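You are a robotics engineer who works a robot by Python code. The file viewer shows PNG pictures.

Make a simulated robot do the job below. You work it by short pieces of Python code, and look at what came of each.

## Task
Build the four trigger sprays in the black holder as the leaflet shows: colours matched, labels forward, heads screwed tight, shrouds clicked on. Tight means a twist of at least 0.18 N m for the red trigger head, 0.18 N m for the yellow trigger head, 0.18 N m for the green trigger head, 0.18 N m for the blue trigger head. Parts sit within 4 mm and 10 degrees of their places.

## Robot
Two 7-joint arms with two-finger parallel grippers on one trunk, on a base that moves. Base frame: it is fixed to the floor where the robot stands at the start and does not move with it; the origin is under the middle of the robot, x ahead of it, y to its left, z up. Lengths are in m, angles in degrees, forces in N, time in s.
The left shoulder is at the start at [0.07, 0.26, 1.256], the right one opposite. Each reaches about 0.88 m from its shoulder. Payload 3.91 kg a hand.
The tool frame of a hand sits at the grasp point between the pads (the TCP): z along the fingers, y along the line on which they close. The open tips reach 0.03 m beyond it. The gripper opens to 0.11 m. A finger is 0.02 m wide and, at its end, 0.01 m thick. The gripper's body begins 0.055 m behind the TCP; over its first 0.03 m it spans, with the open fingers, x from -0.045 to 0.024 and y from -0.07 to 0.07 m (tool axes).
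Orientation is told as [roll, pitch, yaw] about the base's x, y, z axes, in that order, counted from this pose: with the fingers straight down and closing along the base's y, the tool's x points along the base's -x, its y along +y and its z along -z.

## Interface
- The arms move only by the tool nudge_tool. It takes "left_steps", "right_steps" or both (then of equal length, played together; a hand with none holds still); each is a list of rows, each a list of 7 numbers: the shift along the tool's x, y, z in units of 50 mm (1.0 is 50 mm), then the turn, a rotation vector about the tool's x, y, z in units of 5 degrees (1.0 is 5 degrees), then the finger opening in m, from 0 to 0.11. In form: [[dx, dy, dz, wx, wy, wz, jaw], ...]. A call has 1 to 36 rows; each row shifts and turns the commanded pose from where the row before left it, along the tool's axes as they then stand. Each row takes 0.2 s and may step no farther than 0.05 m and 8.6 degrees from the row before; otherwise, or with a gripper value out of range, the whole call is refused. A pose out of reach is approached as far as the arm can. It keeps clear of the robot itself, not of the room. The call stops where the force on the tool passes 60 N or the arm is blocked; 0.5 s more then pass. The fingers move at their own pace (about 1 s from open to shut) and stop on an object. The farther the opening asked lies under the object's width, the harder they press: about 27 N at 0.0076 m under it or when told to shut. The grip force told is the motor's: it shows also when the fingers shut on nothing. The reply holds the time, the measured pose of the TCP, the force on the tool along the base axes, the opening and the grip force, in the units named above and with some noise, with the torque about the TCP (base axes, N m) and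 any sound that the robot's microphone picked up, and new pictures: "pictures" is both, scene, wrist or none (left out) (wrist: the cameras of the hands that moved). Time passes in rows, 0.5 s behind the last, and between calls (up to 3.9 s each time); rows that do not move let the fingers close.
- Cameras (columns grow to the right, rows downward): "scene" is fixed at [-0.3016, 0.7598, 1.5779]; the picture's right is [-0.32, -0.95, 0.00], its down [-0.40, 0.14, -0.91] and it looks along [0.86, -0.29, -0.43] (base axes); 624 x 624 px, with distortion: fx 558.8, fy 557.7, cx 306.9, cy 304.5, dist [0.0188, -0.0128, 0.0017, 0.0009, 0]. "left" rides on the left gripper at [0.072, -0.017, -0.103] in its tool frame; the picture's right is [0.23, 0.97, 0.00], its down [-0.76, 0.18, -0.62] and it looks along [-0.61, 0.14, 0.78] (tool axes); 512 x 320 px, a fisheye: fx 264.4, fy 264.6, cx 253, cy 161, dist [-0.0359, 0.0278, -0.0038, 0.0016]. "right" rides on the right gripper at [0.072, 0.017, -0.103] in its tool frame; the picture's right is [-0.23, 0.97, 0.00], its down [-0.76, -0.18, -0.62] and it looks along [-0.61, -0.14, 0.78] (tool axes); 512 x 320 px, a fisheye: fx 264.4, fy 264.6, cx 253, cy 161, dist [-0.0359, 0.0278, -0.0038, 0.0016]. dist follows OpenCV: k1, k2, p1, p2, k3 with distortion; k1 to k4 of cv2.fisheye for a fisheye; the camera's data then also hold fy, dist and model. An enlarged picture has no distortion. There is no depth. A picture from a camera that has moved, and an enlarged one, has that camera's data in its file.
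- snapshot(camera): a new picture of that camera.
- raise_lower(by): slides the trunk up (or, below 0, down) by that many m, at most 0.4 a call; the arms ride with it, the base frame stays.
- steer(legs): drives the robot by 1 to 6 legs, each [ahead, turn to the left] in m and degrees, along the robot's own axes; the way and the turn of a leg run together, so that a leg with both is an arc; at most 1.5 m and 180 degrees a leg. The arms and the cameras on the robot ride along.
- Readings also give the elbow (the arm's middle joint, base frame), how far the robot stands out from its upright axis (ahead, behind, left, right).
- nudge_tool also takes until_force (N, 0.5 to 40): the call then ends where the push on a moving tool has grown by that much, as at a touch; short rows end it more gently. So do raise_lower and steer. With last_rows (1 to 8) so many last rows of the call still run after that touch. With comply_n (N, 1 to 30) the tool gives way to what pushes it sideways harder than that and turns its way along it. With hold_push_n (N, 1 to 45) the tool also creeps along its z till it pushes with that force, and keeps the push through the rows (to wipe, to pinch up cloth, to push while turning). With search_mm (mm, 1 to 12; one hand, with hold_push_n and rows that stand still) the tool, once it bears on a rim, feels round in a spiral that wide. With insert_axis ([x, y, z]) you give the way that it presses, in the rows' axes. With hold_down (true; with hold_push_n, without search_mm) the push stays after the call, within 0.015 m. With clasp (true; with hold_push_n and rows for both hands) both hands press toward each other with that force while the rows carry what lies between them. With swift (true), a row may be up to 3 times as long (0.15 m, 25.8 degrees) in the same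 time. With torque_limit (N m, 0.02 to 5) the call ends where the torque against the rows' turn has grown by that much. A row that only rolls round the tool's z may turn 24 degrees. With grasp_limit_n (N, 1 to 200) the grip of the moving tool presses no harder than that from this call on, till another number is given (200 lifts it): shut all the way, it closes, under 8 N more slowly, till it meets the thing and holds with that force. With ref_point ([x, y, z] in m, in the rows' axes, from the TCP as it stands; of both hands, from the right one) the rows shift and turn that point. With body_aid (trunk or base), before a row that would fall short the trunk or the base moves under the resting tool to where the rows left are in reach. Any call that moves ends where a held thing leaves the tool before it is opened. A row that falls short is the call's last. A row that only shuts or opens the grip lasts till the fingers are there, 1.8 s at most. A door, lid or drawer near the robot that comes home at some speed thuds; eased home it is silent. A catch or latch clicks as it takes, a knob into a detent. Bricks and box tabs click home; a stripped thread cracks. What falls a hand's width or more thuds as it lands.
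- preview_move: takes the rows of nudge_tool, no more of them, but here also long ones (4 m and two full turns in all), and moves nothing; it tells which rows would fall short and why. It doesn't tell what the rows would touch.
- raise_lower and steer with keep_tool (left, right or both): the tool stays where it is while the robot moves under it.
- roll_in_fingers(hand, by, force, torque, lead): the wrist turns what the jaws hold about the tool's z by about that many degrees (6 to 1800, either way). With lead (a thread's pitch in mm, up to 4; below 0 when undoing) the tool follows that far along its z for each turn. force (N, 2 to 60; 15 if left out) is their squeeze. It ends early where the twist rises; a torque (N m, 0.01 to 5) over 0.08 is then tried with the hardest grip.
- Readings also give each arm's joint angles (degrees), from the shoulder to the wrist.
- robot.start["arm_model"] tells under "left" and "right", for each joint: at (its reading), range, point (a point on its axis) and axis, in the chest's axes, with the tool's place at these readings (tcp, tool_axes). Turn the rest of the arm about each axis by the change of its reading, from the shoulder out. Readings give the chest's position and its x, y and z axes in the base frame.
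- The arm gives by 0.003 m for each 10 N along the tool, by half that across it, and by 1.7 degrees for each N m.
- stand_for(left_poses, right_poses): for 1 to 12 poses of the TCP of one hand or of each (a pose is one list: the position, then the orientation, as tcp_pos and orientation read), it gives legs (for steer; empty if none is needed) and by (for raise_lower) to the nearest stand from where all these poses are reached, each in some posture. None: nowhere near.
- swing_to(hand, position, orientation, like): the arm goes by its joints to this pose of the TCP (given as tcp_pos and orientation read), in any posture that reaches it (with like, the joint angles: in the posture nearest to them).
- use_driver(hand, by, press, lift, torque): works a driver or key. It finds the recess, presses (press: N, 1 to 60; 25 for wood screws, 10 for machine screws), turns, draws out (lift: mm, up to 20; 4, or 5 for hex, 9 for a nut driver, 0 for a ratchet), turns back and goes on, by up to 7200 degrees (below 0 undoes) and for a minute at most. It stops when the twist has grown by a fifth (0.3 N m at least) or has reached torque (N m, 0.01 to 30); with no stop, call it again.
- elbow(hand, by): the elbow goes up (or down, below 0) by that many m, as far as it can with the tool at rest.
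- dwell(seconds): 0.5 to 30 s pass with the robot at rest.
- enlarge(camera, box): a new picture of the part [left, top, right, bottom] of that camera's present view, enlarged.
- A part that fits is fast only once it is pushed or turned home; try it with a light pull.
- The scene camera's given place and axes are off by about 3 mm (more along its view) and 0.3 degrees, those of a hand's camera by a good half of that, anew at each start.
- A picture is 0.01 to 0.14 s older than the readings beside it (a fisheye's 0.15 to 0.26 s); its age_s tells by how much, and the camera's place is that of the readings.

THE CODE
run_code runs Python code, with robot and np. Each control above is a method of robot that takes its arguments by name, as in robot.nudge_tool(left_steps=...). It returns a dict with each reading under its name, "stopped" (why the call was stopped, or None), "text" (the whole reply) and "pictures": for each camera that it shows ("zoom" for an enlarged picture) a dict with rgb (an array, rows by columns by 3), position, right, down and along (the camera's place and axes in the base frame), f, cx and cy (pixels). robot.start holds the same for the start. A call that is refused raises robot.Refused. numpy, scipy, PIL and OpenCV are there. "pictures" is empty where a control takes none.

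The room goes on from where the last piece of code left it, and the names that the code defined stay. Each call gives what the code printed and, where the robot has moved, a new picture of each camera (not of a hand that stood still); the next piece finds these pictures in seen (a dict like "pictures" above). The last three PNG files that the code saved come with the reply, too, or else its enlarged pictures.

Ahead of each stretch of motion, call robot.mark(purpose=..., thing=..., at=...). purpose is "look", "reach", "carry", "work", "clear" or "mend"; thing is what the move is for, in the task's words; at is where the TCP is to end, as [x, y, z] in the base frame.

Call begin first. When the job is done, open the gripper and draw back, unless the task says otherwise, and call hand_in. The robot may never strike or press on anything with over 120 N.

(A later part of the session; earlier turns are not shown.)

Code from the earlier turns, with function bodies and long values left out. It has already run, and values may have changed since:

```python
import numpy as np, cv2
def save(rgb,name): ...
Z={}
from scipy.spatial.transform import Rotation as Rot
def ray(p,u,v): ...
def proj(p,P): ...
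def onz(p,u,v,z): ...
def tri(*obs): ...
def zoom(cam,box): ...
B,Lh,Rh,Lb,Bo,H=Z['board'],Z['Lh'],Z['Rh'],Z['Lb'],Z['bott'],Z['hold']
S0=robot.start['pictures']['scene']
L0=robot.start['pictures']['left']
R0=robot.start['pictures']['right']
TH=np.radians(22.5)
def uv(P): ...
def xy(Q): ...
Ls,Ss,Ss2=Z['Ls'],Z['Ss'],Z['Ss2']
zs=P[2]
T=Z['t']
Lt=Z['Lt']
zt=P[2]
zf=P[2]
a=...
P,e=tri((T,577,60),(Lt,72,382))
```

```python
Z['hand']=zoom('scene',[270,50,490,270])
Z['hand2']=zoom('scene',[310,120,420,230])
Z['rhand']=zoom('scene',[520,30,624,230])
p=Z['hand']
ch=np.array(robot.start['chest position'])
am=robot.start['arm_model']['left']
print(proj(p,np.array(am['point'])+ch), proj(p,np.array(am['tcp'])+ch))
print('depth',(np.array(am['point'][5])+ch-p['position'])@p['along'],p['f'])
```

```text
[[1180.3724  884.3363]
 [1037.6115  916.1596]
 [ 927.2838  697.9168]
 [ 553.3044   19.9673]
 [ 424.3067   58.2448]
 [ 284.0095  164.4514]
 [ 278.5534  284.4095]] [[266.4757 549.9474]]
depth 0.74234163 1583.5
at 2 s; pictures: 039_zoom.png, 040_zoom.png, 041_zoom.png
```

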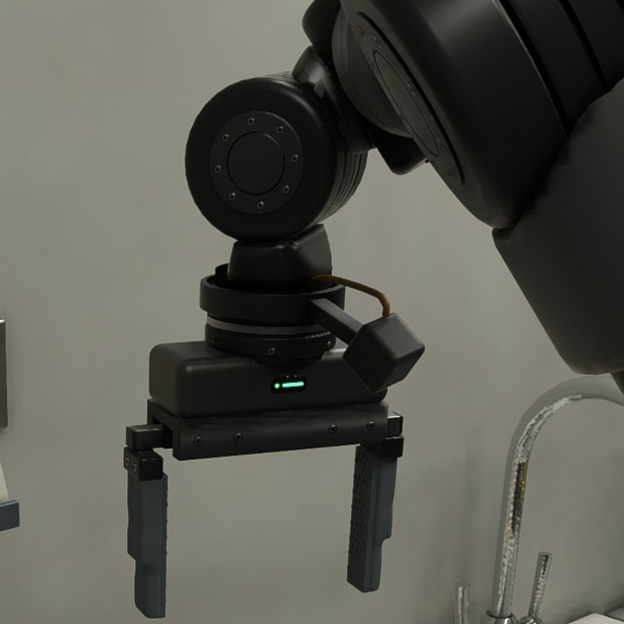

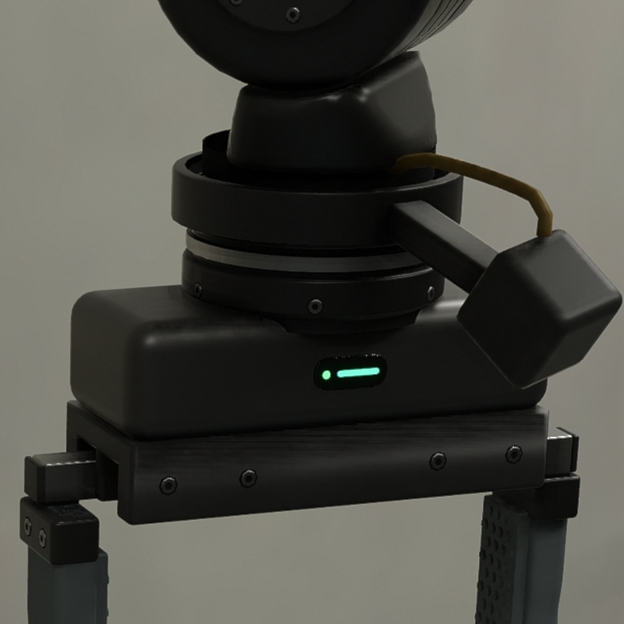

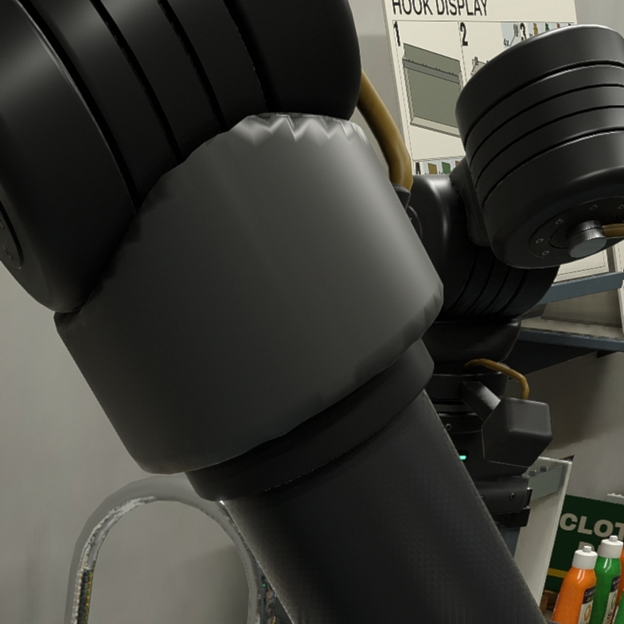

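```python
from scipy.optimize import least_squares
AM=robot.start['arm_model']
def fk(hand,q):
    m=AM[hand]; pts=np.array(m['point'],float); ax=np.array(m['axis'],float); ax/=np.linalg.norm(ax,axis=1)[:,None]
    R=np.eye(3); t=np.zeros(3); P=[];A=[]
    for i in range(7):
        p=R@pts[i]+t; a=R@ax[i]; P.append(p);A.append(a)
        Ri=Rot.from_rotvec(a*np.radians(q[i]-m['at'][i])).as_matrix()
        R=Ri@R; t=Ri@(t-p)+p
    return R@np.array(m['tcp'])+t, R@np.array(m['tool_axes']).T, np.array(P), np.array(A)
RD=np.diag([-1.,1,-1])
def Rz(a): return Rot.from_euler('z',a,degrees=True).as_matrix()
def Ry(a): return Rot.from_euler('y',a,degrees=True).as_matrix()
def Rx(a): return Rot.from_euler('x',a,degrees=True).as_matrix()
def o2R(o): return Rot.from_euler('xyz',o,degrees=True).as_matrix()@RD
def R2o(R): return Rot.from_matrix(R@RD.T).as_euler('xyz',degrees=True)
THD=22.5
def tool(yaw=0,tilt=0):
    # yaw in the table frame; tilt>0: fingers lean ahead (wrist drawn back toward the camera side)
    return Rz(THD+yaw)@Ry(-tilt)@RD
def ik(hand,p,R,q0,margin=2,it=80):
    rg=np.array(AM[hand]['range']); lo=rg[:,0]+margin; hi=rg[:,1]-margin
    q=np.clip(np.array(q0,float),lo,hi)
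    for k in range(it):
        t,Rr,P,A=fk(hand,q)
        e=np.r_[p-t,0.3*Rot.from_matrix(R@Rr.T).as_rotvec()]
        if np.linalg.norm(e)<2e-4: break
        J=np.r_[np.cross(A,t-P).T,0.3*A.T]
        w=np.ones(7)
        for _ in range(3):
            Jw=J*w; dq=w*(Jw.T@np.linalg.solve(Jw@Jw.T+1e-4*np.eye(6),e))
            bad=((q>=hi-1e-6)&(dq>0))|((q<=lo+1e-6)&(dq<0))
            if not bad.any(): break
            w[bad]=0
        dq=np.degrees(dq); m=np.abs(dq).max()
        if m>15: dq*=15/m
        q=np.clip(q+dq,lo,hi)
    return q,np.linalg.norm(e)
def tochest(p,R,st):
    Rb=Rz(st[2]); return Rb.T@(p-np.array([st[0],st[1],st[3]])),Rb.T@R
rng=np.random.default_rng(0)
def sols(hand,p,R,st,n=12):
    pc,Rc=tochest(p,R,st); rg=np.array(AM[hand]['range']); out=[]
    for i in range(n):
        q0=AM[hand]['at'] if i==0 else rng.uniform(rg[:,0],rg[:,1])
        q,e=ik(hand,pc,Rc,q0)
        if e<1e-3: out.append(q)
    return out
tests={'blue pocket':((0.807,-0.16,1.06),0,0),'blue head':((0.807,-0.16,1.11),90,0),'yellow':((0.807,0.10,1.06),0,0),'red20':((0.8,0.23,1.06),0,25),
'tube':((0.88,0.507,1.05),0,75),'tube up':((0.80,0.507,1.22),0,90),'tube blue':((0.79,-0.16,1.23),0,75),'redb':((0.793,0.495,1.04),10,30),'ring g':((0.574,-0.117,0.89),0,0),'ring b':((0.567,0.286,0.89),0,0),'shr y':((0.62,-0.19,0.89),90,0),'shr y2':((0.62,-0.19,0.89),-90,0),'greenb':((0.613,0.504,1.04),-70,0)}
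st=(0.15,0,0,1.255)
for k,(Q,yw,tl) in tests.items():
    s=sols('left',xy(Q),tool(yw,tl),st)
    print(k,len(s))
    for q in s[:4]: print('   ',np.round(q),np.round(uv(fk('left',q)[2][3]+[st[0],st[1],st[3]]),2))
print(robot.stand_for(left_poses=[list(xy(Q))+list(R2o(tool(yw,tl))) for Q,yw,tl in list(tests.values())[:12]]))
```

```text
blue pocket 2
    [ 115.  -21.  144.   62.   58.   40. -110.] [ 0.57 -0.08  1.38]
    [ 114.  -21.  144.   62.   59.   40. -109.] [ 0.57 -0.08  1.38]
blue head 3
    [114. -21. 133.  54.  76.  38.  -6.] [ 0.57 -0.08  1.39]
    [ 118.    2. -140.   62.  -58.   47.  -96.] [0.62 0.02 1.41]
    [118. -19. 145.  60.  64.  45. -15.] [ 0.57 -0.07  1.41]
yellow 6
    [-53. 145.  31.  93. -53.  28. 164.] [0.63 0.24 1.43]
    [ 118.   42. -127.   89.  -72.   21.  156.] [0.64 0.27 1.38]
    [ 122.   -6.  135.   94.   47.   30. -154.] [0.6  0.01 1.44]
    [-64. 137.  56.  89. -75.  19. 155.] [0.65 0.27 1.37]
red20 5
    [-35. 123.  17. 114. -49.  -7. 156.] [0.56 0.39 1.41]
    [-33. 145. -11. 115. -16.  -4. 164.] [0.57 0.29 1.49]
    [-34. 124.  15. 114. -47.  -7. 157.] [0.56 0.39 1.42]
    [ 109.   72. -104.  111.  -80.  -15.  150.] [0.56 0.43 1.29]
tube 10
    [ 43.  97. -85.  84.  24. -11. 102.] [0.44 0.51 1.27]
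    [ 151.  116. -142.   85.  -17.   -9.   68.] [0.39 0.5  1.11]
    [  2.  99. -54.  84.  31. -13. 109.] [0.46 0.5  1.29]
    [  9.  42.  60.  80. -54. -27.  33.] [0.46 0.39 1.  ]
tube up 11
    [ 90. 117. -98. 106.   8. -11.  88.] [0.3  0.54 1.25]
    [166.  55. 107. 100.  76. -29. 117.] [0.48 0.44 1.44]
    [  96.   26.  103.  105.  -19. -109.  -87.] [0.68 0.21 1.28]
    [159.  54. 107.  99.  81. -32. 119.] [0.5  0.43 1.44]
tube blue 6
    [  71.   20.  -61.  112.   -7. -113.   75.] [0.67 0.12 1.15]
    [  77.   22.  -71.  112.    7. -113.   70.] [0.67 0.13 1.18]
    [  69.   18.  -56.  112.  -15. -113.   77.] [0.66 0.11 1.14]
    [  71.   20.  -60.  112.   -9. -113.   75.] [0.67 0.12 1.15]
redb 5
    [ 26. 104. -42.  92. -48.  -3. 120.] [0.44 0.5  1.33]
    [ -9. 120. -39.  94. -16.   5. 137.] [0.48 0.45 1.42]
    [-36.  80.  54.  86. -77. -19. 106.] [0.44 0.51 1.21]
    [131.  38. 118.  93.  41.  -0. 167.] [0.61 0.31 1.43]
ring g 2
    [ 109.   -1. -145.  115.  -33.   -2. -143.] [ 0.63 -0.    1.35]
    [  81.   17.  -99.  112.  -82.  -12. -153.] [0.67 0.09 1.19]
ring b 4
    [-42. 100.   5. 132. -56. -17. 153.] [0.51 0.47 1.29]
    [ 82.   6. 109. 132.  82. -18. 154.] [0.67 0.08 1.19]
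    [ 83.   7. 110. 132.  80. -18. 154.] [0.67 0.08 1.2 ]
    [ 82.   6. 109. 132.  82. -18. 154.] [0.67 0.08 1.19]
shr y 1
    [  96.    4. -122.   94.  -59.    4.  -68.] [0.65 0.01 1.28]
shr y2 3
    [  96.    4. -122.   94.  -58.    4.  112.] [0.65 0.01 1.28]
    [ 100.    1. -130.   95.  -49.    7.  116.] [ 0.64 -0.01  1.3 ]
    [  91.    6. -114.   92.  -66.    0.  109.] [0.66 0.02 1.25]
greenb 3
    [ 30. 116. -53. 102. -65.  18.  41.] [0.39 0.5  1.39]
    [ 11. 123. -53. 104. -44.  23.  47.] [0.41 0.47 1.44]
    [ 40. 112. -55. 101. -74.  14.  38.] [0.38 0.51 1.36]
solution.py:74: UserWarning: Gimbal lock detected. Setting third angle to zero since it is not possible to uniquely determine all angles.
{'stopped': None, 'text': 'legs: [[0.0, -18.4], [0.2372, 0.0], [0.0, 18.4]]\nby: 0.1', 'legs': [[0.0, -18.4], [0.2372, 0.0], [0.0, 18.4]], 'by': 0.1, 'pictures': {}}
at 2 s; pictures: scene
```

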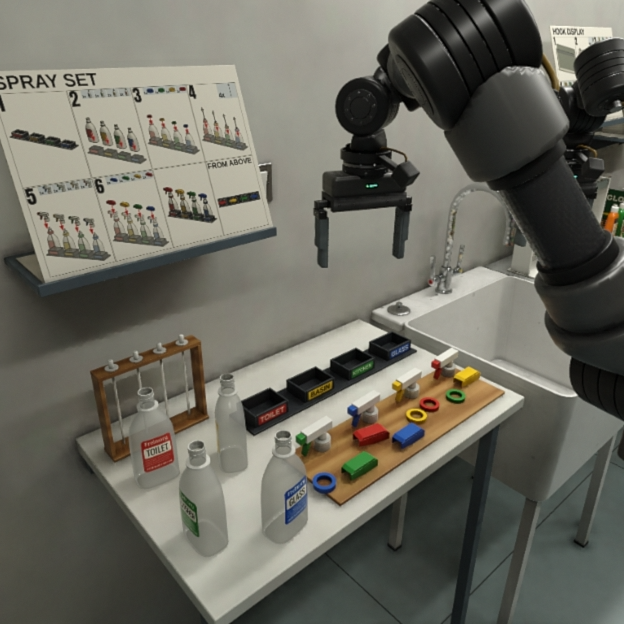

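```python
import warnings; warnings.filterwarnings('ignore')
def rodr(a,t):
    K=np.array([[0,-a[2],a[1]],[a[2],0,-a[0]],[-a[1],a[0],0]]); return np.eye(3)+np.sin(t)*K+(1-np.cos(t))*K@K
_M={h:(np.array(AM[h]['point'],float),np.array(AM[h]['axis'],float)/np.linalg.norm(AM[h]['axis'],axis=1)[:,None],np.array(AM[h]['at']),np.array(AM[h]['tcp']),np.array(AM[h]['tool_axes']).T,np.array(AM[h]['range'])) for h in AM}
def fk(hand,q):
    pts,ax,at,tcp,ta,_=_M[hand]; R=np.eye(3); t=np.zeros(3); P=np.zeros((7,3));A=np.zeros((7,3)); d=np.radians(np.array(q)-at)
    for i in range(7):
        P[i]=R@pts[i]+t; A[i]=R@ax[i]
        Ri=rodr(A[i],d[i]); R=Ri@R; t=Ri@(t-P[i])+P[i]
    return R@tcp+t,R@ta,P,A
def ikm(hand,p,R,q0,it=60,w7=0):
    # IK with null-space push away from limits (joint 7 left free unless w7)
    rg=_M[hand][5]; q=np.array(q0,float)
    for k in range(it):
        t,Rr,P,A=fk(hand,q)
        e=np.r_[p-t,0.3*cv2.Rodrigues(R@Rr.T)[0].ravel()]
        J=np.r_[np.cross(A,t-P).T,0.3*A.T]
        Jp=J.T@np.linalg.inv(J@J.T+1e-4*np.eye(6))
        g=np.exp(np.clip(-(q-rg[:,0])/12,-20,2))-np.exp(np.clip(-(rg[:,1]-q)/12,-20,2)); g[6]*=w7
        n=np.linalg.svd(J)[2][-1]
        dq=np.degrees(Jp@e)+n*np.clip(n@g*25,-6,6)*(k<it-5)
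        m=np.abs(dq).max()
        if m>15: dq*=15/m
        q=q+dq
    mg=np.minimum(q-rg[:,0],rg[:,1]-q)
    return q,np.linalg.norm(e),mg[:6].min()
QN={'left':[100,40,-115,90,-60,20,100],'right':[100,40,-115,90,-60,20,100]}
def evalst(hand,st,tests):
    for k,(Q,yw,tl) in tests.items():
        pc,Rc=tochest(xy(Q),tool(yw,tl),st)
        q,e,m=ikm(hand,pc,Rc,QN[hand])
        el=uv(Rz(st[2])@fk(hand,q)[2][3]+[st[0],st[1],st[3]])
        print(f'{k:12s} e={e:.3f} m={m:5.1f}',np.round(q),np.round(el,2))
tests={'blue pocket':((0.807,-0.16,1.06),-90,0),'blue hi':((0.807,-0.16,1.15),-90,0),'blue bottle hi':((0.807,-0.16,1.12),-45,15),'yellow':((0.807,0.10,1.06),-90,0),'yellow hi':((0.807,0.10,1.15),-90,0),'red20':((0.8,0.23,1.06),0,25),
'red L':((0.8,0.23,1.1),-50,25),'red R':((0.8,0.23,1.1),-90,-40),'red R2':((0.8,0.23,1.1),-130,-25),
'tube':((0.88,0.507,1.05),0,70),'tube up':((0.82,0.507,1.21),0,90),'tube up2':((0.82,0.36,1.21),0,90),'tube red':((0.76,0.23,1.23),-10,80),'tube blue':((0.79,-0.16,1.23),-50,70),'redb':((0.793,0.495,1.04),10,30),'ring g':((0.574,-0.117,0.89),-90,0),'ring b':((0.567,0.286,0.89),-90,0),'shr y':((0.62,-0.19,0.89),-90,0),'shr g':((0.56,0.19,0.89),-90,0),'shr r':((0.61,0.12,0.89),-90,-40),'head r':((0.66,-0.17,0.93),-90,0),'greenb':((0.613,0.504,1.04),-70,0),'blueb':((0.548,0.392,1.04),-70,0)}
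for st in [(0.15,0,0,1.255),(0.15,0,0,1.40)]:
    print(st); evalst('left',st,tests)
```

```text
(0.15, 0, 0, 1.255)
blue pocket  e=0.000 m= 17.0 [ 110.    4. -130.   59.  -66.   37.   78.] [0.64 0.02 1.37]
blue hi      e=0.000 m= 10.6 [ 119.    1. -136.   55.  -69.   50.   74.] [0.61 0.01 1.42]
blue bottle hi e=0.000 m= 23.9 [ 118.   16. -121.   79.  -60.   21.  133.] [0.64 0.1  1.41]
yellow       e=0.000 m= 13.7 [ 119.   41. -130.   90.  -70.   22.   67.] [0.64 0.27 1.38]
yellow hi    e=0.000 m=  9.7 [ 131.   37. -135.   87.  -74.   32.   64.] [0.62 0.26 1.44]
red20        e=0.000 m= 11.5 [ 123.   70. -123.  112.  -73.  -13.  151.] [0.56 0.43 1.32]
red L        e=0.000 m= 13.2 [ 126.   76. -117.  101.  -71.   11.   89.] [0.53 0.45 1.31]
red R        e=0.000 m= -4.7 [ 123.   29. -150.   88.  -89.   15.   61.] [0.64 0.2  1.42]
red R2       e=0.000 m=  3.2 [ 132.   49. -140.  105.  -81.   -1.   29.] [0.6  0.33 1.41]
tube         e=0.000 m= 44.0 [  73.   98. -103.   85.    9.   -8.   98.] [0.42 0.52 1.26]
tube up      e=0.000 m= 31.7 [ 105.  115. -105.  102.    1.  -10.   83.] [0.32 0.53 1.21]
tube up2     e=0.000 m= 21.3 [  91.  106. -103.  123.   15.  -38.   81.] [0.37 0.53 1.25]
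tube red     e=0.000 m=  2.1 [ 99.  99. -84. 142. -39. -49. 119.] [0.42 0.52 1.25]
tube blue    e=0.000 m= 27.5 [103.  45. -92. 116. -37. -34. 121.] [0.66 0.27 1.32]
redb         e=0.000 m= 20.3 [ 77.  97. -75.  89. -64. -10. 112.] [0.43 0.51 1.27]
ring g       e=0.000 m= 23.9 [  96.   12. -121.  114.  -60.   -6.  121.] [0.67 0.06 1.28]
ring b       e=0.000 m= 12.2 [  77.   88. -103.  132.  -70.  -17.   63.] [0.48 0.49 1.24]
shr y        e=0.000 m= 23.8 [  95.    4. -120.   93.  -60.    3.  111.] [0.65 0.01 1.27]
shr g        e=0.000 m=  5.5 [  92.   68. -123.  139.  -68.  -22.   89.] [0.59 0.41 1.24]
shr r        e=0.000 m=  5.8 [  96.   15. -141.  115.  -78.    5.  117.] [0.68 0.09 1.27]
head r       e=0.000 m= 23.8 [ 100.    8. -121.   93.  -60.    9.  107.] [0.66 0.04 1.31]
greenb       e=0.000 m= 25.6 [ 15. 121. -53. 104. -50.  22.  45.] [0.4  0.48 1.43]
blueb        e=0.000 m= 11.9 [ 23. 125. -51. 132. -52.   9.  66.] [0.37 0.48 1.44]
(0.15, 0, 0, 1.4)
blue pocket  e=0.000 m= 20.2 [  93.    4. -125.   51.  -64.   23.   74.] [0.65 0.01 1.4 ]
blue hi      e=0.000 m= 18.8 [ 104.    5. -128.   58.  -65.   31.   78.] [0.65 0.02 1.47]
blue bottle hi e=0.000 m= 26.6 [ 100.   18. -116.   77.  -57.    5.  130.] [0.67 0.1  1.45]
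yellow       e=0.000 m= 20.1 [  98.   43. -122.   84.  -64.    8.   64.] [0.67 0.26 1.42]
yellow hi    e=0.000 m= 16.0 [ 111.   43. -127.   89.  -68.   16.   67.] [0.65 0.27 1.49]
red20        e=0.000 m= 27.5 [  86.   71. -106.  106.  -57.  -27.  142.] [0.57 0.42 1.38]
red L        e=0.000 m= 31.0 [  89.   78. -102.   99.  -53.    1.   83.] [0.54 0.45 1.39]
red R        e=0.000 m=  0.5 [ 103.   31. -143.   81.  -84.    4.   67.] [0.68 0.19 1.45]
red R2       e=0.000 m=  9.9 [ 107.   52. -131.  102.  -74.  -17.   30.] [0.64 0.33 1.45]
tube         e=0.000 m= 49.7 [ 37.  81. -96.  66.  34.  -9. 108.] [0.49 0.48 1.33]
tube up      e=0.000 m=  9.7 [ 141.  126. -137.   94.    1.   -2.   62.] [0.32 0.49 1.22]
tube up2     e=0.000 m= 20.9 [  48.   91. -101.  112.   63.  -33.   70.] [0.46 0.5  1.38]
tube red     e=0.000 m=  8.0 [  52.   90. -100.  136.   57.  -45.   54.] [0.47 0.5  1.38]
tube blue    e=0.000 m= 29.3 [ 78.  46. -90. 115. -12. -42.  93.] [0.66 0.28 1.34]
redb         e=0.000 m= 48.7 [ 67.  92. -98.  84. -32.  -9. 114.] [0.46 0.5  1.39]
ring g       e=0.000 m= 24.4 [  73.   12. -118.   94.  -60.  -19.  103.] [0.65 0.07 1.27]
ring b       e=0.000 m= 32.2 [ 47.  76. -99. 112. -43. -26.  48.] [0.52 0.46 1.32]
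shr y        e=0.000 m= 23.8 [  73.    3. -115.   72.  -60.   -9.   93.] [0.63 0.01 1.28]
shr g        e=0.000 m= 27.5 [  56.   63. -105.  117.  -52.  -33.   66.] [0.57 0.4  1.28]
shr r        e=0.000 m=  6.4 [  75.   14. -138.   90.  -78.   -6.  106.] [0.66 0.08 1.28]
head r       e=0.000 m= 24.1 [  79.    7. -117.   76.  -60.   -4.   93.] [0.65 0.03 1.32]
greenb       e=0.000 m= 28.6 [ 48. 102. -82.  95. -55.   5.  38.] [0.42 0.52 1.44]
blueb        e=0.000 m= 20.4 [ 45. 104. -82. 124. -54. -10.  59.] [0.41 0.52 1.45]
at 2 s; pictures: none, as the robot has not moved
```

```python
tL={'redb':((0.793,0.495,1.04),10,30),'greenb':((0.613,0.504,1.04),0,20),'greenb2':((0.613,0.504,1.04),-110,0),'blueb':((0.548,0.392,1.04),-20,0),'blueb t':((0.548,0.392,1.04),-20,35),'yelb':((0.77,0.37,1.04),-90,-15),
'P red':((0.8,0.23,1.08),0,25),'P yel':((0.807,0.10,1.08),-30,15),'P green':((0.807,-0.03,1.08),-45,25),'P blue':((0.807,-0.16,1.08),-45,40),'P blue60':((0.807,-0.16,1.08),-45,60),
'tube':((0.88,0.507,1.05),0,70),'tube up':((0.82,0.507,1.21),0,90),'tube up2':((0.82,0.36,1.21),0,90),'tube red':((0.76,0.23,1.23),-10,80),'tube blue':((0.79,-0.16,1.23),-50,70),'tube blue lo':((0.79,-0.16,1.05),-50,70),'ring b':((0.567,0.286,0.89),-90,0)}
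tR={'blue':((0.807,-0.16,1.06),90,0),'blue hi':((0.807,-0.16,1.16),90,0),'green hi':((0.807,-0.03,1.16),90,0),'yellow':((0.807,0.10,1.06),90,0),'yellow hi':((0.807,0.10,1.16),90,0),'red20':((0.8,0.23,1.06),20,25),
'red L':((0.8,0.23,1.1),-45,20),'red R':((0.8,0.23,1.1),90,45),'red R2':((0.8,0.23,1.1),45,20),'ring g':((0.574,-0.117,0.89),90,0),'ring b':((0.567,0.286,0.89),90,0),'ring b t':((0.567,0.286,0.89),60,20),'shr y':((0.62,-0.19,0.89),90,0),'shr g':((0.56,0.19,0.89),90,0),'shr r':((0.61,0.12,0.89),90,45),'head r':((0.66,-0.17,0.93),90,0),'head g':((0.66,0.22,0.93),90,0)}
for (u,v,h,z) in [(0.18,0.08,0,1.35),(0.22,0.10,0,1.35)]:
    b=xy((u,v,0)); st=(b[0],b[1],THD+h,z)
    print((u,v,h,z)); evalst('left',st,tL); print(); evalst('right',st,tR)
```

```text
(0.18, 0.08, 0, 1.35)
redb         e=0.000 m= 29.9 [  91.   54. -107.   97.  -54.  -25.  138.] [0.5  0.63 1.34]
greenb       e=0.000 m= 17.1 [  97.   72. -113.  127.  -63.  -24.  140.] [0.39 0.69 1.36]
greenb2      e=0.000 m= 15.4 [ 106.   60. -124.  114.  -69.   -1.   32.] [0.46 0.66 1.39]
blueb        e=0.000 m=  8.3 [ 105.   47. -125.  136.  -66.   -9.  153.] [0.52 0.6  1.41]
blueb t      e=0.000 m= -3.8 [  82.   72. -112.  148.  -43.  -50.  122.] [0.39 0.69 1.32]
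yelb         e=0.000 m= 14.5 [ 103.   18. -130.   81.  -70.   10.   60.] [0.61 0.44 1.41]
P red        e=0.000 m= 24.6 [ 103.   18. -118.   96.  -59.  -14.  167.] [0.61 0.43 1.42]
P yel        e=0.000 m= 24.8 [ 101.    2. -115.   74.  -58.    7.  136.] [0.62 0.32 1.41]
P green      e=0.000 m= 14.2 [  94.   -9. -106.   62.  -55.   -1.  119.] [0.62 0.25 1.37]
P blue       e=0.000 m=  2.2 [ 80. -21. -84.  45. -49. -23.  97.] [0.59 0.18 1.29]
P blue60     e=0.000 m= 13.1 [ 70. -10. -87.  66. -20. -35.  85.] [0.6  0.24 1.23]
tube         e=0.000 m= 54.2 [ 63.  57. -93.  89.  11. -31.  86.] [0.45 0.64 1.24]
tube up      e=0.000 m= 32.5 [ 64.  69. -91. 112.  34. -37.  68.] [0.4  0.68 1.28]
tube up2     e=0.000 m= 25.8 [ 48.  47. -72. 118.  49. -52.  34.] [0.47 0.6  1.17]
tube red     e=0.000 m= 12.8 [ 100.   33. -109.  131.  -47.  -82.  152.] [0.58 0.52 1.4 ]
tube blue    e=0.000 m= 18.3 [ 85.  -5. -88.  81. -22. -35.  98.] [0.62 0.28 1.32]
tube blue lo e=0.000 m= 16.5 [ 62.  -6. -91.  68.  -0. -28.  70.] [0.58 0.27 1.17]
ring b       e=0.000 m= 23.5 [  79.   28. -120.  114.  -61.  -23.   83.] [0.59 0.49 1.27]

blue         e=0.000 m= 20.2 [ 102.   19. -125.   72.  -64.   20.   55.] [ 0.61 -0.28  1.41]
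blue hi      e=0.000 m= 17.8 [ 114.   17. -128.   74.  -66.   30.   56.] [ 0.59 -0.27  1.48]
green hi     e=0.000 m= 19.7 [ 113.    2. -127.   68.  -64.   34.   66.] [ 0.61 -0.17  1.48]
yellow       e=0.000 m=  4.0 [  98.  -19. -133.   41.  -62.   38.   67.] [ 0.6  -0.04  1.38]
yellow hi    e=0.000 m=  4.3 [ 110.  -19. -135.   47.  -62.   48.   70.] [ 0.59 -0.04  1.45]
red20        e=0.000 m=  1.8 [  89.  -21. -102.   47.  -65.  -12.  138.] [ 0.59 -0.02  1.34]
red L        e=0.000 m=-43.7 [  94.  -46. -191.   22.  -19.   71.  253.] [0.52 0.09 1.34]
red R        e=0.000 m= 19.5 [  88.   -4. -103.   56.  -36.   25.   72.] [ 0.63 -0.13  1.33]
red R2       e=0.000 m=  2.7 [  98.  -20. -112.   48.  -58.   13.  120.] [ 0.59 -0.02  1.39]
ring g       e=0.000 m= 23.6 [  79.   26. -120.  113.  -60.  -22.   83.] [ 0.59 -0.32  1.27]
ring b       e=0.000 m=-11.3 [ 51. -34. -64.  31. -79. -57.  51.] [0.49 0.06 1.17]
ring b t     e=0.000 m=  5.0 [ 56. -18. -91.  69. -64. -41. 103.] [ 0.54 -0.03  1.15]
shr y        e=0.000 m= 24.8 [  79.   36. -117.  105.  -59.  -16.   66.] [ 0.56 -0.38  1.28]
shr g        e=0.000 m=  3.2 [  74.  -20. -113.   75.  -69.  -10.   96.] [ 0.58 -0.03  1.24]
shr r        e=0.000 m= 43.6 [ 57.  21. -97.  94. -30.  -9.  54.] [ 0.56 -0.28  1.15]
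head r       e=0.000 m= 23.9 [  87.   32. -119.  102.  -60.   -9.   68.] [ 0.58 -0.36  1.32]
head g       e=0.000 m= -4.6 [  79.  -28. -115.   46.  -69.    7.   77.] [0.56 0.02 1.28]
(0.22, 0.1, 0, 1.35)
redb         e=0.000 m= 27.6 [  93.   55. -110.  107.  -56.  -30.  146.] [0.53 0.65 1.35]
greenb       e=0.000 m=  7.9 [  98.   72. -116.  136.  -65.  -29.  148.] [0.43 0.71 1.36]
greenb2      e=0.000 m= 14.7 [ 107.   62. -125.  125.  -69.   -4.   40.] [0.49 0.68 1.39]
blueb        e=0.000 m= -0.3 [ 105.   43. -128.  144.  -64.  -14.  164.] [0.58 0.6  1.41]
blueb t      e=0.000 m=-10.2 [  88.   67. -128.  154.  -35.  -62.  123.] [0.46 0.7  1.33]
yelb         e=0.000 m= 15.3 [ 105.   19. -130.   93.  -69.    7.   70.] [0.65 0.46 1.42]
P red        e=0.000 m= 23.6 [ 105.   15. -120.  104.  -60.  -17.  177.] [0.65 0.43 1.43]
P yel        e=0.000 m= 24.0 [ 102.    1. -115.   83.  -58.    3.  144.] [0.66 0.34 1.42]
P green      e=0.000 m= 13.3 [  95.  -10. -105.   70.  -56.   -5.  126.] [0.66 0.27 1.37]
P blue       e=0.000 m=  1.5 [ 78. -22. -82.  52. -51. -31. 101.] [0.62 0.19 1.28]
P blue60     e=0.000 m= 11.7 [ 68. -11. -87.  71. -20. -42.  85.] [0.63 0.26 1.21]
tube         e=0.000 m= 45.2 [ 60.  60. -93.  99.  16. -38.  82.] [0.47 0.67 1.24]
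tube up      e=0.000 m= 23.5 [ 58.  71. -89. 121.  42. -41.  59.] [0.42 0.71 1.27]
tube up2     e=0.000 m= 17.4 [ 27.  34. -44. 127.  46. -52.   9.] [0.46 0.55 1.07]
tube red     e=0.000 m=  6.5 [  87.   37. -100.  137.  -21.  -91.  117.] [0.61 0.56 1.33]
tube blue    e=0.000 m= 15.8 [ 84.  -7. -87.  85. -25. -42. 100.] [0.66 0.28 1.31]
tube blue lo e=0.000 m= 15.1 [ 59.  -8. -91.  73.   2. -35.  67.] [0.61 0.28 1.16]
ring b       e=0.000 m= 22.3 [  78.   24. -123.  120.  -62.  -28.   93.] [0.64 0.49 1.26]

blue         e=0.000 m= 20.7 [ 104.   25. -124.   85.  -63.   15.   60.] [ 0.64 -0.3   1.42]
blue hi      e=0.000 m= 18.5 [ 117.   24. -127.   88.  -66.   25.   61.] [ 0.61 -0.29  1.49]
green hi     e=0.000 m= 21.6 [ 116.    9. -125.   83.  -62.   29.   74.] [ 0.64 -0.19  1.5 ]
yellow       e=0.000 m= 13.9 [ 101.   -9. -123.   64.  -63.   24.   76.] [ 0.66 -0.07  1.4 ]
yellow hi    e=0.000 m= 13.8 [ 114.   -9. -124.   68.  -62.   36.   79.] [ 0.64 -0.07  1.48]
red20        e=0.000 m=  7.2 [  94.  -16. -107.   67.  -64.  -13.  154.] [ 0.65 -0.03  1.36]
red L        e=0.000 m=-21.0 [ 104.  -44. -155.   37.  -58.   48.  223.] [0.55 0.11 1.39]
red R        e=0.000 m= 26.9 [ 88.   4. -99.  73. -37.  15.  75.] [ 0.67 -0.16  1.33]
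red R2       e=0.000 m= 10.1 [ 100.  -13. -109.   68.  -58.    4.  129.] [ 0.65 -0.05  1.4 ]
ring g       e=0.000 m= 22.6 [  78.   30. -121.  120.  -61.  -27.   87.] [ 0.62 -0.32  1.26]
ring b       e=0.000 m= -8.2 [  66.  -31. -106.   57.  -76.  -15.   89.] [0.57 0.06 1.22]
ring b t     e=0.000 m=  6.6 [ 58. -16. -98.  81. -65. -41. 116.] [ 0.59 -0.02  1.16]
shr y        e=0.000 m= 24.4 [  78.   42. -117.  112.  -60.  -21.   67.] [ 0.58 -0.39  1.27]
shr g        e=0.000 m=  4.9 [  75.  -18. -115.   87.  -69.  -13.  106.] [ 0.62 -0.02  1.24]
shr r        e=0.000 m= 41.8 [ 54.  25. -97. 102. -29. -15.  54.] [ 0.58 -0.29  1.14]
head r       e=0.000 m= 23.3 [  86.   37. -120.  110.  -61.  -14.   71.] [ 0.61 -0.37  1.31]
head g       e=0.000 m=  1.4 [  81.  -22. -114.   66.  -68.    0.   89.] [0.63 0.01 1.28]
at 2 s; pictures: none, as the robot has not moved
```

```python
from scipy.ndimage import map_coordinates, gaussian_filter
DC={'scene':np.zeros(6),'left':np.zeros(6),'right':np.zeros(6)}
def snap(cam):
    p=robot.snapshot(camera=cam)['pictures'][cam]; p['cam']=cam; return p
def zoom(cam,box):
    p=robot.enlarge(camera=cam,box=[int(round(b)) for b in box])['pictures']['zoom']; p['cam']=cam; return p
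def look(cam,Q,size,base=None):
    b=base or snap(cam); c=proj(b,xy(Q))[0]; Hh,W=b['rgb'].shape[:2]
    x0=np.clip(c[0]-size/2,0,W-size); y0=np.clip(c[1]-size/2,0,Hh-size)
    return zoom(cam,[x0,y0,x0+size,y0+size])
RT=Rz(THD)
def camRT(p,dc=None):
    # camera pose in the table frame, corrected
    d=DC[p['cam']] if dc is None else dc[p['cam']]
    R=np.array([p['right'],p['down'],p['along']],float).T
    U,_,Vt=np.linalg.svd(R); R=U@Vt
    o=np.array(p['position'],float)+R@d[:3]; R=R@cv2.Rodrigues(d[3:].copy())[0]
    return RT.T@o+p.get('off',0),RT.T@R
def pj(p,Q,dc=None):
    o,R=camRT(p,dc); q=(np.atleast_2d(Q)-o)@R
    return np.c_[q[:,0]/q[:,2]*p['f']+p['cx'],q[:,1]/q[:,2]*p['f']+p['cy']]
def rayT(p,a,b):
    o,R=camRT(p); d=R@np.array([(a-p['cx'])/p['f'],(b-p['cy'])/p['f'],1]); return o,d/np.linalg.norm(d)
def onzT(p,a,b,z):
    o,d=rayT(p,a,b); return o+d*(z-o[2])/d[2]
def triT(*obs):
    A=np.zeros((3,3));b=np.zeros(3);R=[]
    for p,u,v in obs:
        o,d=rayT(p,u,v); M=np.eye(3)-np.outer(d,d); A+=M;b+=M@o;R.append((o,M))
    P=np.linalg.solve(A,b); return P,[round(float(np.linalg.norm(M@(P-o)))*1000,1) for o,M in R]
def circ(c,r,n=48,a0=0,a1=360):
    a=np.radians(np.linspace(a0,a1,n+1)); return np.c_[c[0]+r*np.cos(a),c[1]+r*np.sin(a),np.full(n+1,c[2])]
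def seg(a,b,n=12,t0=0.0,t1=1.0):
    t=np.linspace(t0,t1,n+1)[:,None]; return np.array(a)*(1-t)+np.array(b)*t
def measure(p,curves,w,dc=None,thr=3):
    if '_g' not in p: p['_g']=[gaussian_filter(np.sqrt(p['rgb'][:,:,c].astype(float)+4)*16,0.9) for c in range(3)]
    out=[]; Hh,W=p['rgb'].shape[:2]; s=np.arange(-w-1,w+1.01,0.5)
    for ci,C in enumerate(curves):
        U=pj(p,C,dc); T=np.gradient(U,axis=0); T/=np.linalg.norm(T,axis=1)[:,None]+1e-9; N=np.c_[-T[:,1],T[:,0]]
        for i in range(len(U)):
            if not(w+3<U[i,0]<W-w-3 and w+3<U[i,1]<Hh-w-3): continue
            X=U[i]+s[:,None,None]*N[i]+np.array([-2,-1,0,1,2.])[None,:,None]*T[i]
            g=sum(np.gradient(map_coordinates(G,[X[...,1],X[...,0]],order=1).mean(1),0.5)**2 for G in p['_g'])**0.5
            sc=g*np.exp(-0.5*(s/(0.8*w))**2); pk=np.r_[False,(g[1:-1]>=g[:-2])&(g[1:-1]>g[2:]),False]
            if not pk.any(): continue
            k=np.argmax(sc*pk)
            if g[k]<thr: continue
            dd=(g[k-1]-g[k+1])/(2*(g[k-1]-2*g[k]+g[k+1])-1e-9)
            out.append((ci,i,*(U[i]+(s[k]+0.5*dd)*N[i]),*N[i]))
    return np.array(out).reshape(-1,6)
def efit(model,x0,pics,ws=(8,5,3,2),prior=None,dcfn=None,thr=3,scale=None,verbose=True):
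    x=np.array(x0,float)
    for w in ws:
        dc=dcfn(x) if dcfn else None
        M=[measure(p,model(x,p),w,dc,thr) for p in pics]
        def res(x):
            dc=dcfn(x) if dcfn else None; r=[]
            for p,m in zip(pics,M):
                if not len(m): continue
                Cs=model(x,p); off=np.r_[0,np.cumsum([len(c) for c in Cs])]
                U=pj(p,np.vstack(Cs)[off[m[:,0].astype(int)]+m[:,1].astype(int)],dc)
                e=((U-m[:,2:4])*m[:,4:6]).sum(1); r.append(np.sign(e)*np.sqrt(np.log1p((e/1.0)**2)))
            if prior is not None: r.append(prior(x))
            return np.concatenate(r)
        o=least_squares(res,x,x_scale='jac',diff_step=None,max_nfev=25); x=o.x
    if verbose: print('n',[len(m) for m in M],'rms',round(float(np.sqrt(np.mean(o.fun**2))),2))
    return x
def ovl(p,curves,name=None,dc=None,col=(255,0,255),img=None):
    im=np.ascontiguousarray(p['rgb'].copy() if img is None else img)
    for C in curves:
        U=pj(p,C,dc)
        for a in U:
            if abs(a).max()<5000: cv2.circle(im,(int(a[0]*16),int(a[1]*16)),12,col,-1,cv2.LINE_AA,4)
    if name: save(im,name)
    return im
def sheet(ims,name,cols=3,s=512):
    ims=[cv2.resize(np.asarray(i),(s,s),interpolation=cv2.INTER_AREA) if i.shape[:2]!=(s,s) else i for i in ims]
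    while len(ims)%cols: ims.append(np.zeros((s,s,3),np.uint8))
    save(np.vstack([np.hstack(ims[i:i+cols]) for i in range(0,len(ims),cols)]),name)
for k,c in dict(bott='scene',hold='scene',board='scene',Lb='left',Lh='left',Rh='right',h1='scene',h2='scene',Lh2='left',t='scene',hd='scene',sh='scene',Lt='left',Ls='left',Ss='scene',Ss2='scene',hand='scene',hand2='scene').items(): Z[k]['cam']=c
BS={c:snap(c) for c in DC}
Z['Lf1']=zoom('left',[105,70,185,150]); Z['Lf2']=zoom('left',[310,110,390,190])
Z['Rf1']=zoom('right',[110,110,190,190]); Z['Rf2']=zoom('right',[320,65,400,145])
Z['Sf']=zoom('scene',[308,180,412,284])
sheet([Z[k]['rgb'] for k in ['Lf1','Lf2','Rf1','Rf2']],'f.png',2); save(Z['Sf']['rgb'],'sf.png')
print([Z[k]['f'] for k in ['Lf1','Lf2','Rf1','Rf2']])
```

```text
[1270.2, 1403.3, 1373.4, 1263.9]
at 2 s; pictures: f.png, sf.png
```

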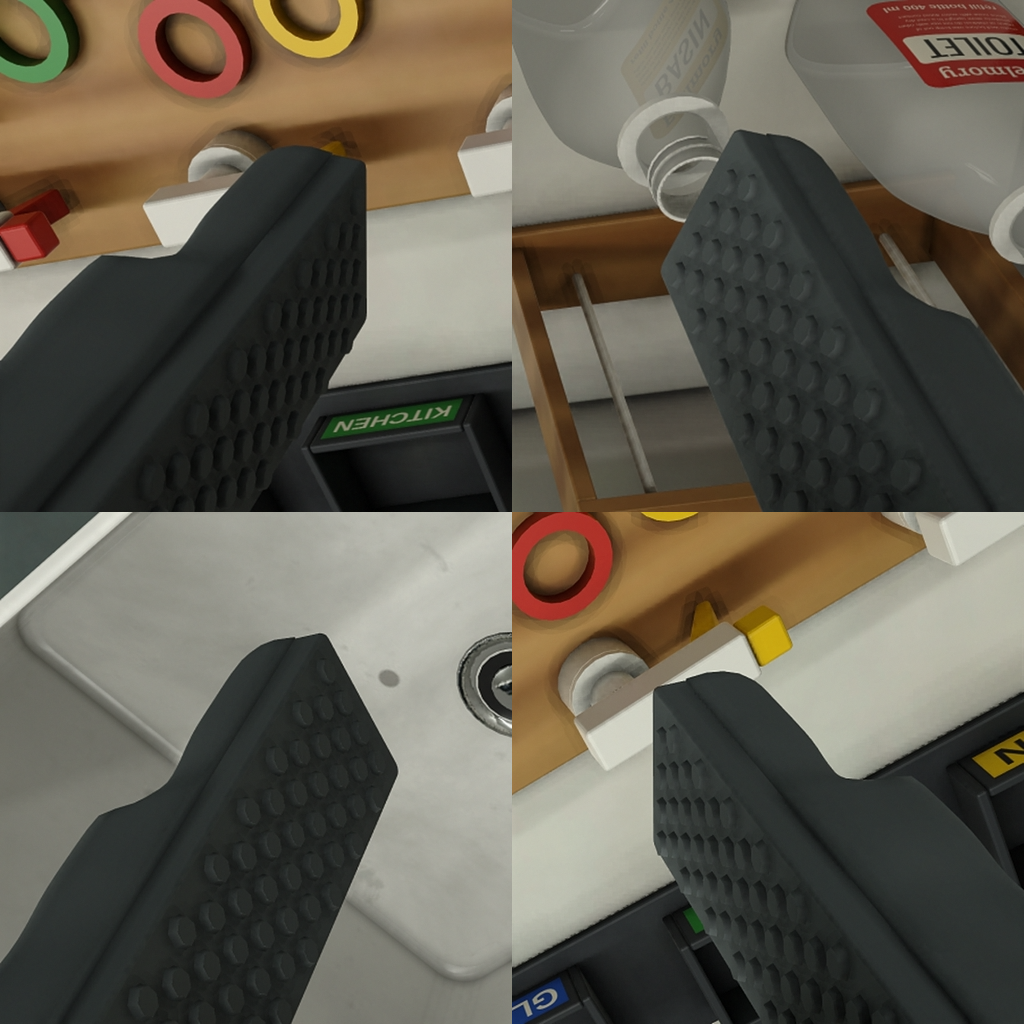

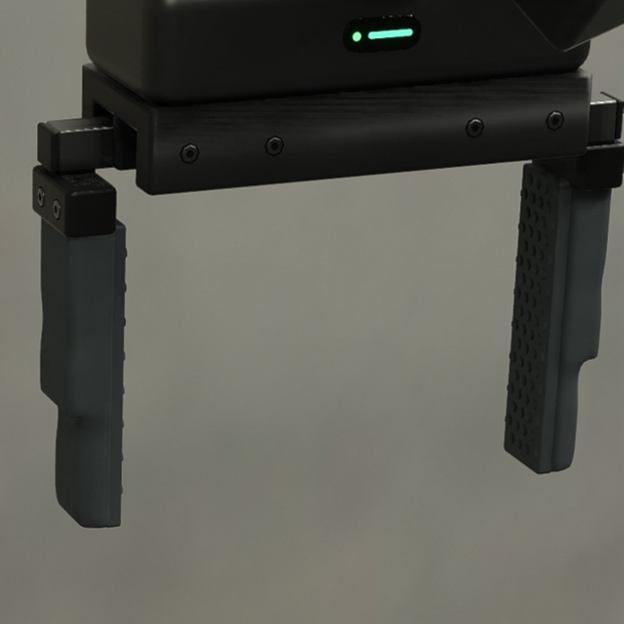

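```python
def pose(r,h): return uv(r[h+'_tcp_pos']), RT.T@o2R(r[h+'_orientation'])
r0=robot.start
FP={}
for h,k,sy,pts in [('left','Lf1',-1,[(366,161),(367,322)]),('left','Lf2',1,[(225,129),(149,272)]),('right','Rf1',-1,[(325,122),(398,260)]),('right','Rf2',1,[(141,175),(142,336)])]:
    t,R=pose(r0,h); Q=np.array([t+R@[sx*0.01,sy*0.055,0.03] for sx in (1,-1)])
    print(k,pj(Z[k],Q).round(1).tolist(),pts)
    print('    tool coords on z=.03:',[ (lambda o,d:((R.T@(o-t))+(R.T@d)*(0.03-(R.T@(o-t))[2])/(R.T@d)[2]).round(4).tolist())(*rayT(Z[k],*a)) for a in pts])
t,R=pose(r0,'left'); print(pj(Z['Sf'],np.array([t+R@a for a in [[.01,.055,.03],[.01,-.055,.03],[-.01,-.055,.03]]])))
for h in ('left','right'):
    t,R=pose(r0,h); o,Rc=camRT(BS[h]); print(h,R.T@(o-t)); print(R.T@Rc)
RING={'blue':(0.567,0.286),'yellow':(0.584,0.006),'red':(0.592,-0.048),'green':(0.574,-0.117)}
RZ={}
ims=[]
for k,c in RING.items():
    RZ[k]=[look(cam,(*c,0.867),104 if cam=='scene' else 70,BS[cam]) for cam in DC]
    ims+=[ovl(p,[circ((*c,0.867),0.0225),circ((*c,0.867),0.015)]) for p in RZ[k]]
sheet(ims,'rings.png',3,400)
```

```text
Lf1 [[389.4, 168.4], [388.2, 327.9]] [(366, 161), (367, 322)]
    tool coords on z=.03: [[0.0103, -0.0575, 0.03], [-0.0098, -0.0574, 0.03]]
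Lf2 [[218.3, 127.4], [141.5, 271.0]] [(225, 129), (149, 272)]
    tool coords on z=.03: [[0.01, 0.0558, 0.03], [-0.0099, 0.0559, 0.03]]
Rf1 [[356.3, 118.4], [430.2, 260.3]] [(325, 122), (398, 260)]
    tool coords on z=.03: [[0.0104, -0.0586, 0.03], [-0.0091, -0.0587, 0.03]]
Rf2 [[157.4, 180.7], [156.4, 341.3]] [(141, 175), (142, 336)]
    tool coords on z=.03: [[0.0111, 0.0533, 0.03], [-0.0089, 0.0533, 0.03]]
[[131.5305 538.0804]
 [539.5325 485.2277]
 [503.4842 459.1201]]
left [ 0.0737 -0.0191 -0.1033]
[[ 0.2256 -0.7627 -0.6061]
 [ 0.9742  0.1756  0.1416]
 [-0.0016 -0.6224  0.7827]]
right [ 0.073   0.0156 -0.1035]
[[-0.2273 -0.7619 -0.6065]
 [ 0.9738 -0.1778 -0.1416]
 [ 0.0001 -0.6228  0.7824]]
at 2 s; pictures: rings.png
```

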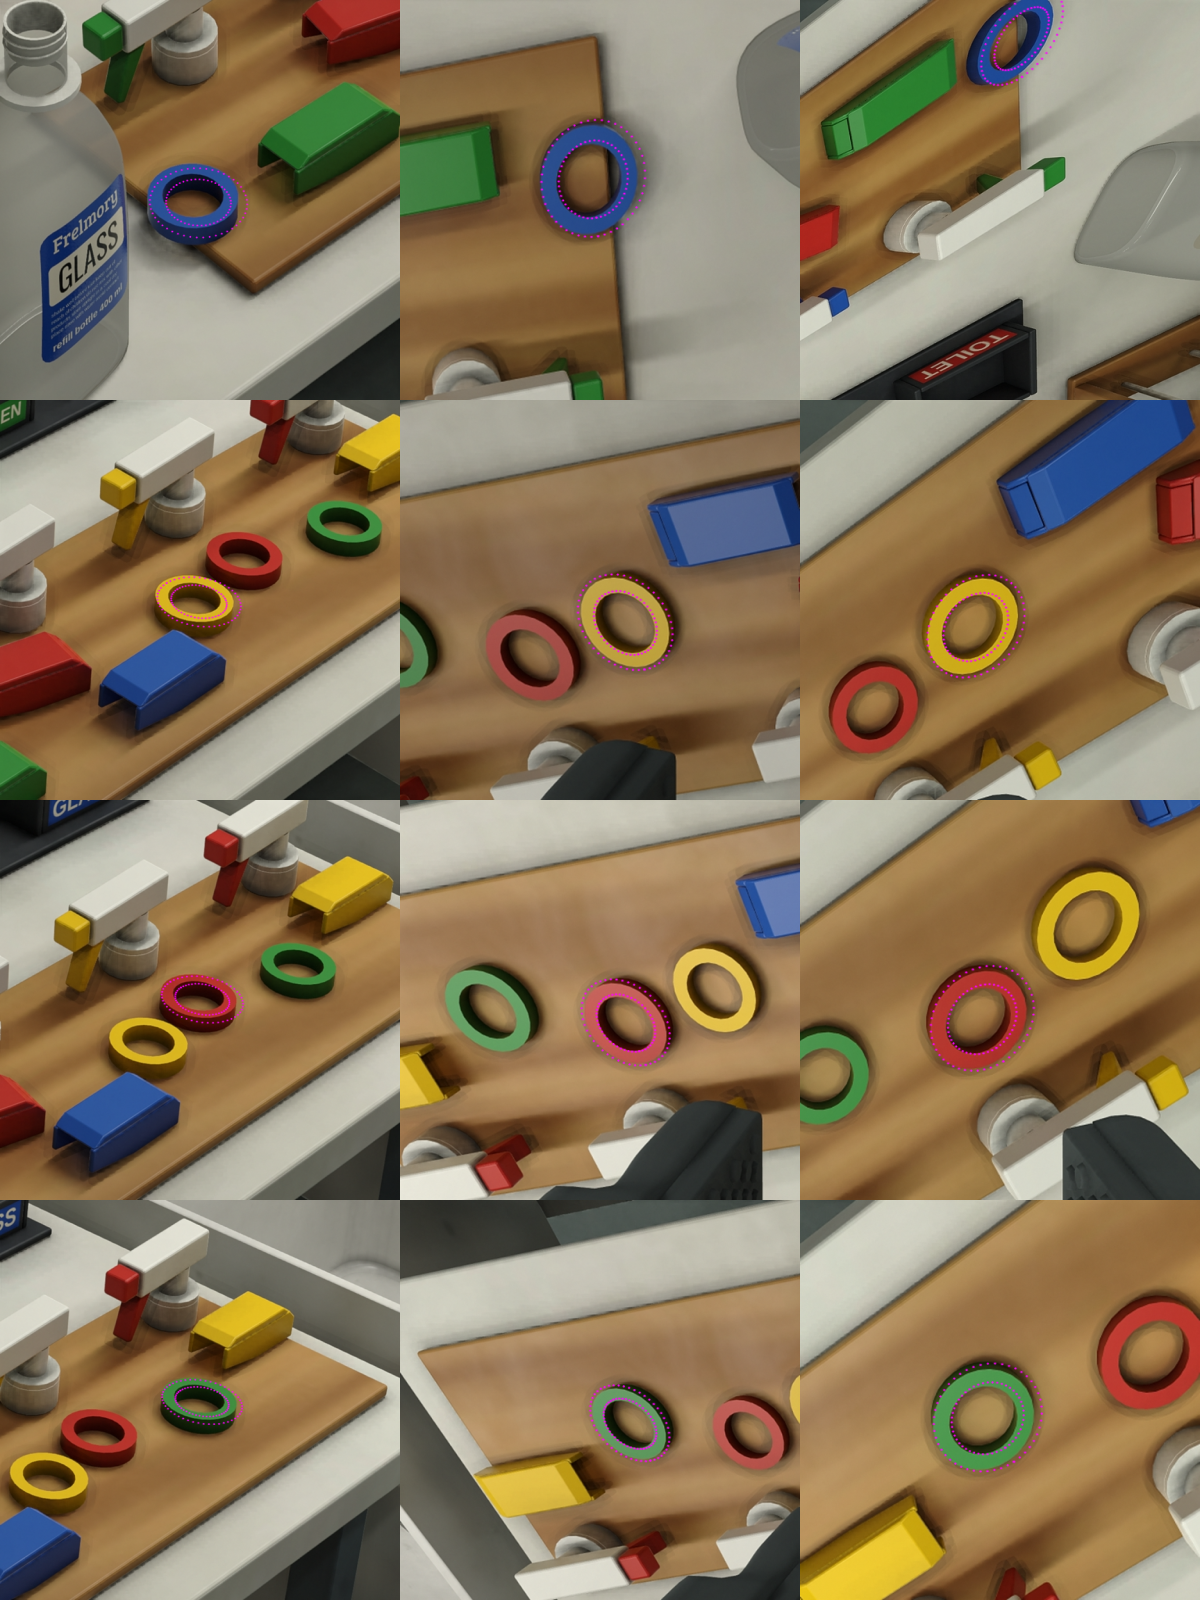

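```python
OBS=[]  # (name,pic,u,v)
def fitring(p,c,z,ro=0.0213,ri=0.0143,ws=(10,6,3,2),free_r=True):
    m=lambda x,p:[circ((x[0],x[1],z),x[2]),circ((x[0],x[1],z),x[3])]
    # coarse grid start
    best=None
    if '_g' not in p: measure(p,[circ((*c,z),ro)],2)
    if '_m' not in p: p['_m']=gaussian_filter(np.sqrt(sum(np.gradient(G)[0]**2+np.gradient(G)[1]**2 for G in p['_g']))**0.5,1.0)
    for du in np.arange(-0.008,0.0081,0.0007):
        for dv in np.arange(-0.008,0.0081,0.0007):
            U=pj(p,np.vstack(m([c[0]+du,c[1]+dv,ro,ri],p))); s=map_coordinates(p['_m'],[U[:,1],U[:,0]],order=1).sum()
            if best is None or s>best[0]: best=(s,c[0]+du,c[1]+dv)
    x=efit(m,[best[1],best[2],ro,ri],[p],ws=(3,2,2),verbose=False)
    return x,m(x,p)
ims=[]
for k,c in RING.items():
    for p in RZ[k]:
        x,C=fitring(p,c,0.867); print(k,p['cam'],x); ims.append(ovl(p,C))
        OBS.append(('ring'+k,p,*pj(p,[x[0],x[1],0.867])[0]))
sheet(ims,'rings.png',3,400)
BOT={'red':(0.793,0.495),'yellow':(0.77,0.37),'green':(0.613,0.504),'blue':(0.548,0.392)}
BZ={k:[look(cam,(*c,1.025),104 if cam=='scene' else 50,BS[cam]) for cam in ('scene','left')] for k,c in BOT.items()}
sheet([ovl(p,[circ((*BOT[k],1.037),0.0135),circ((*BOT[k],1.008),0.019)]) for k in BOT for p in BZ[k]],'b.png',4,400)
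```

```text
blue scene [0.572  0.2849 0.0211 0.0141]
blue left [0.5671 0.2841 0.021  0.014 ]
blue right [0.5656 0.2824 0.0209 0.014 ]
yellow scene [0.5875 0.0056 0.0211 0.0141]
yellow left [0.5839 0.0059 0.021  0.0141]
yellow right [0.583  0.0047 0.021  0.0141]
red scene [ 0.5955 -0.0491  0.021   0.0141]
red left [ 0.5924 -0.0484  0.021   0.0141]
red right [ 0.5915 -0.0497  0.021   0.0141]
green scene [ 0.5768 -0.1183  0.021   0.0141]
green left [ 0.5742 -0.1177  0.021   0.014 ]
green right [ 0.5736 -0.1189  0.021   0.0141]
at 2 s; pictures: rings.png, b.png
```

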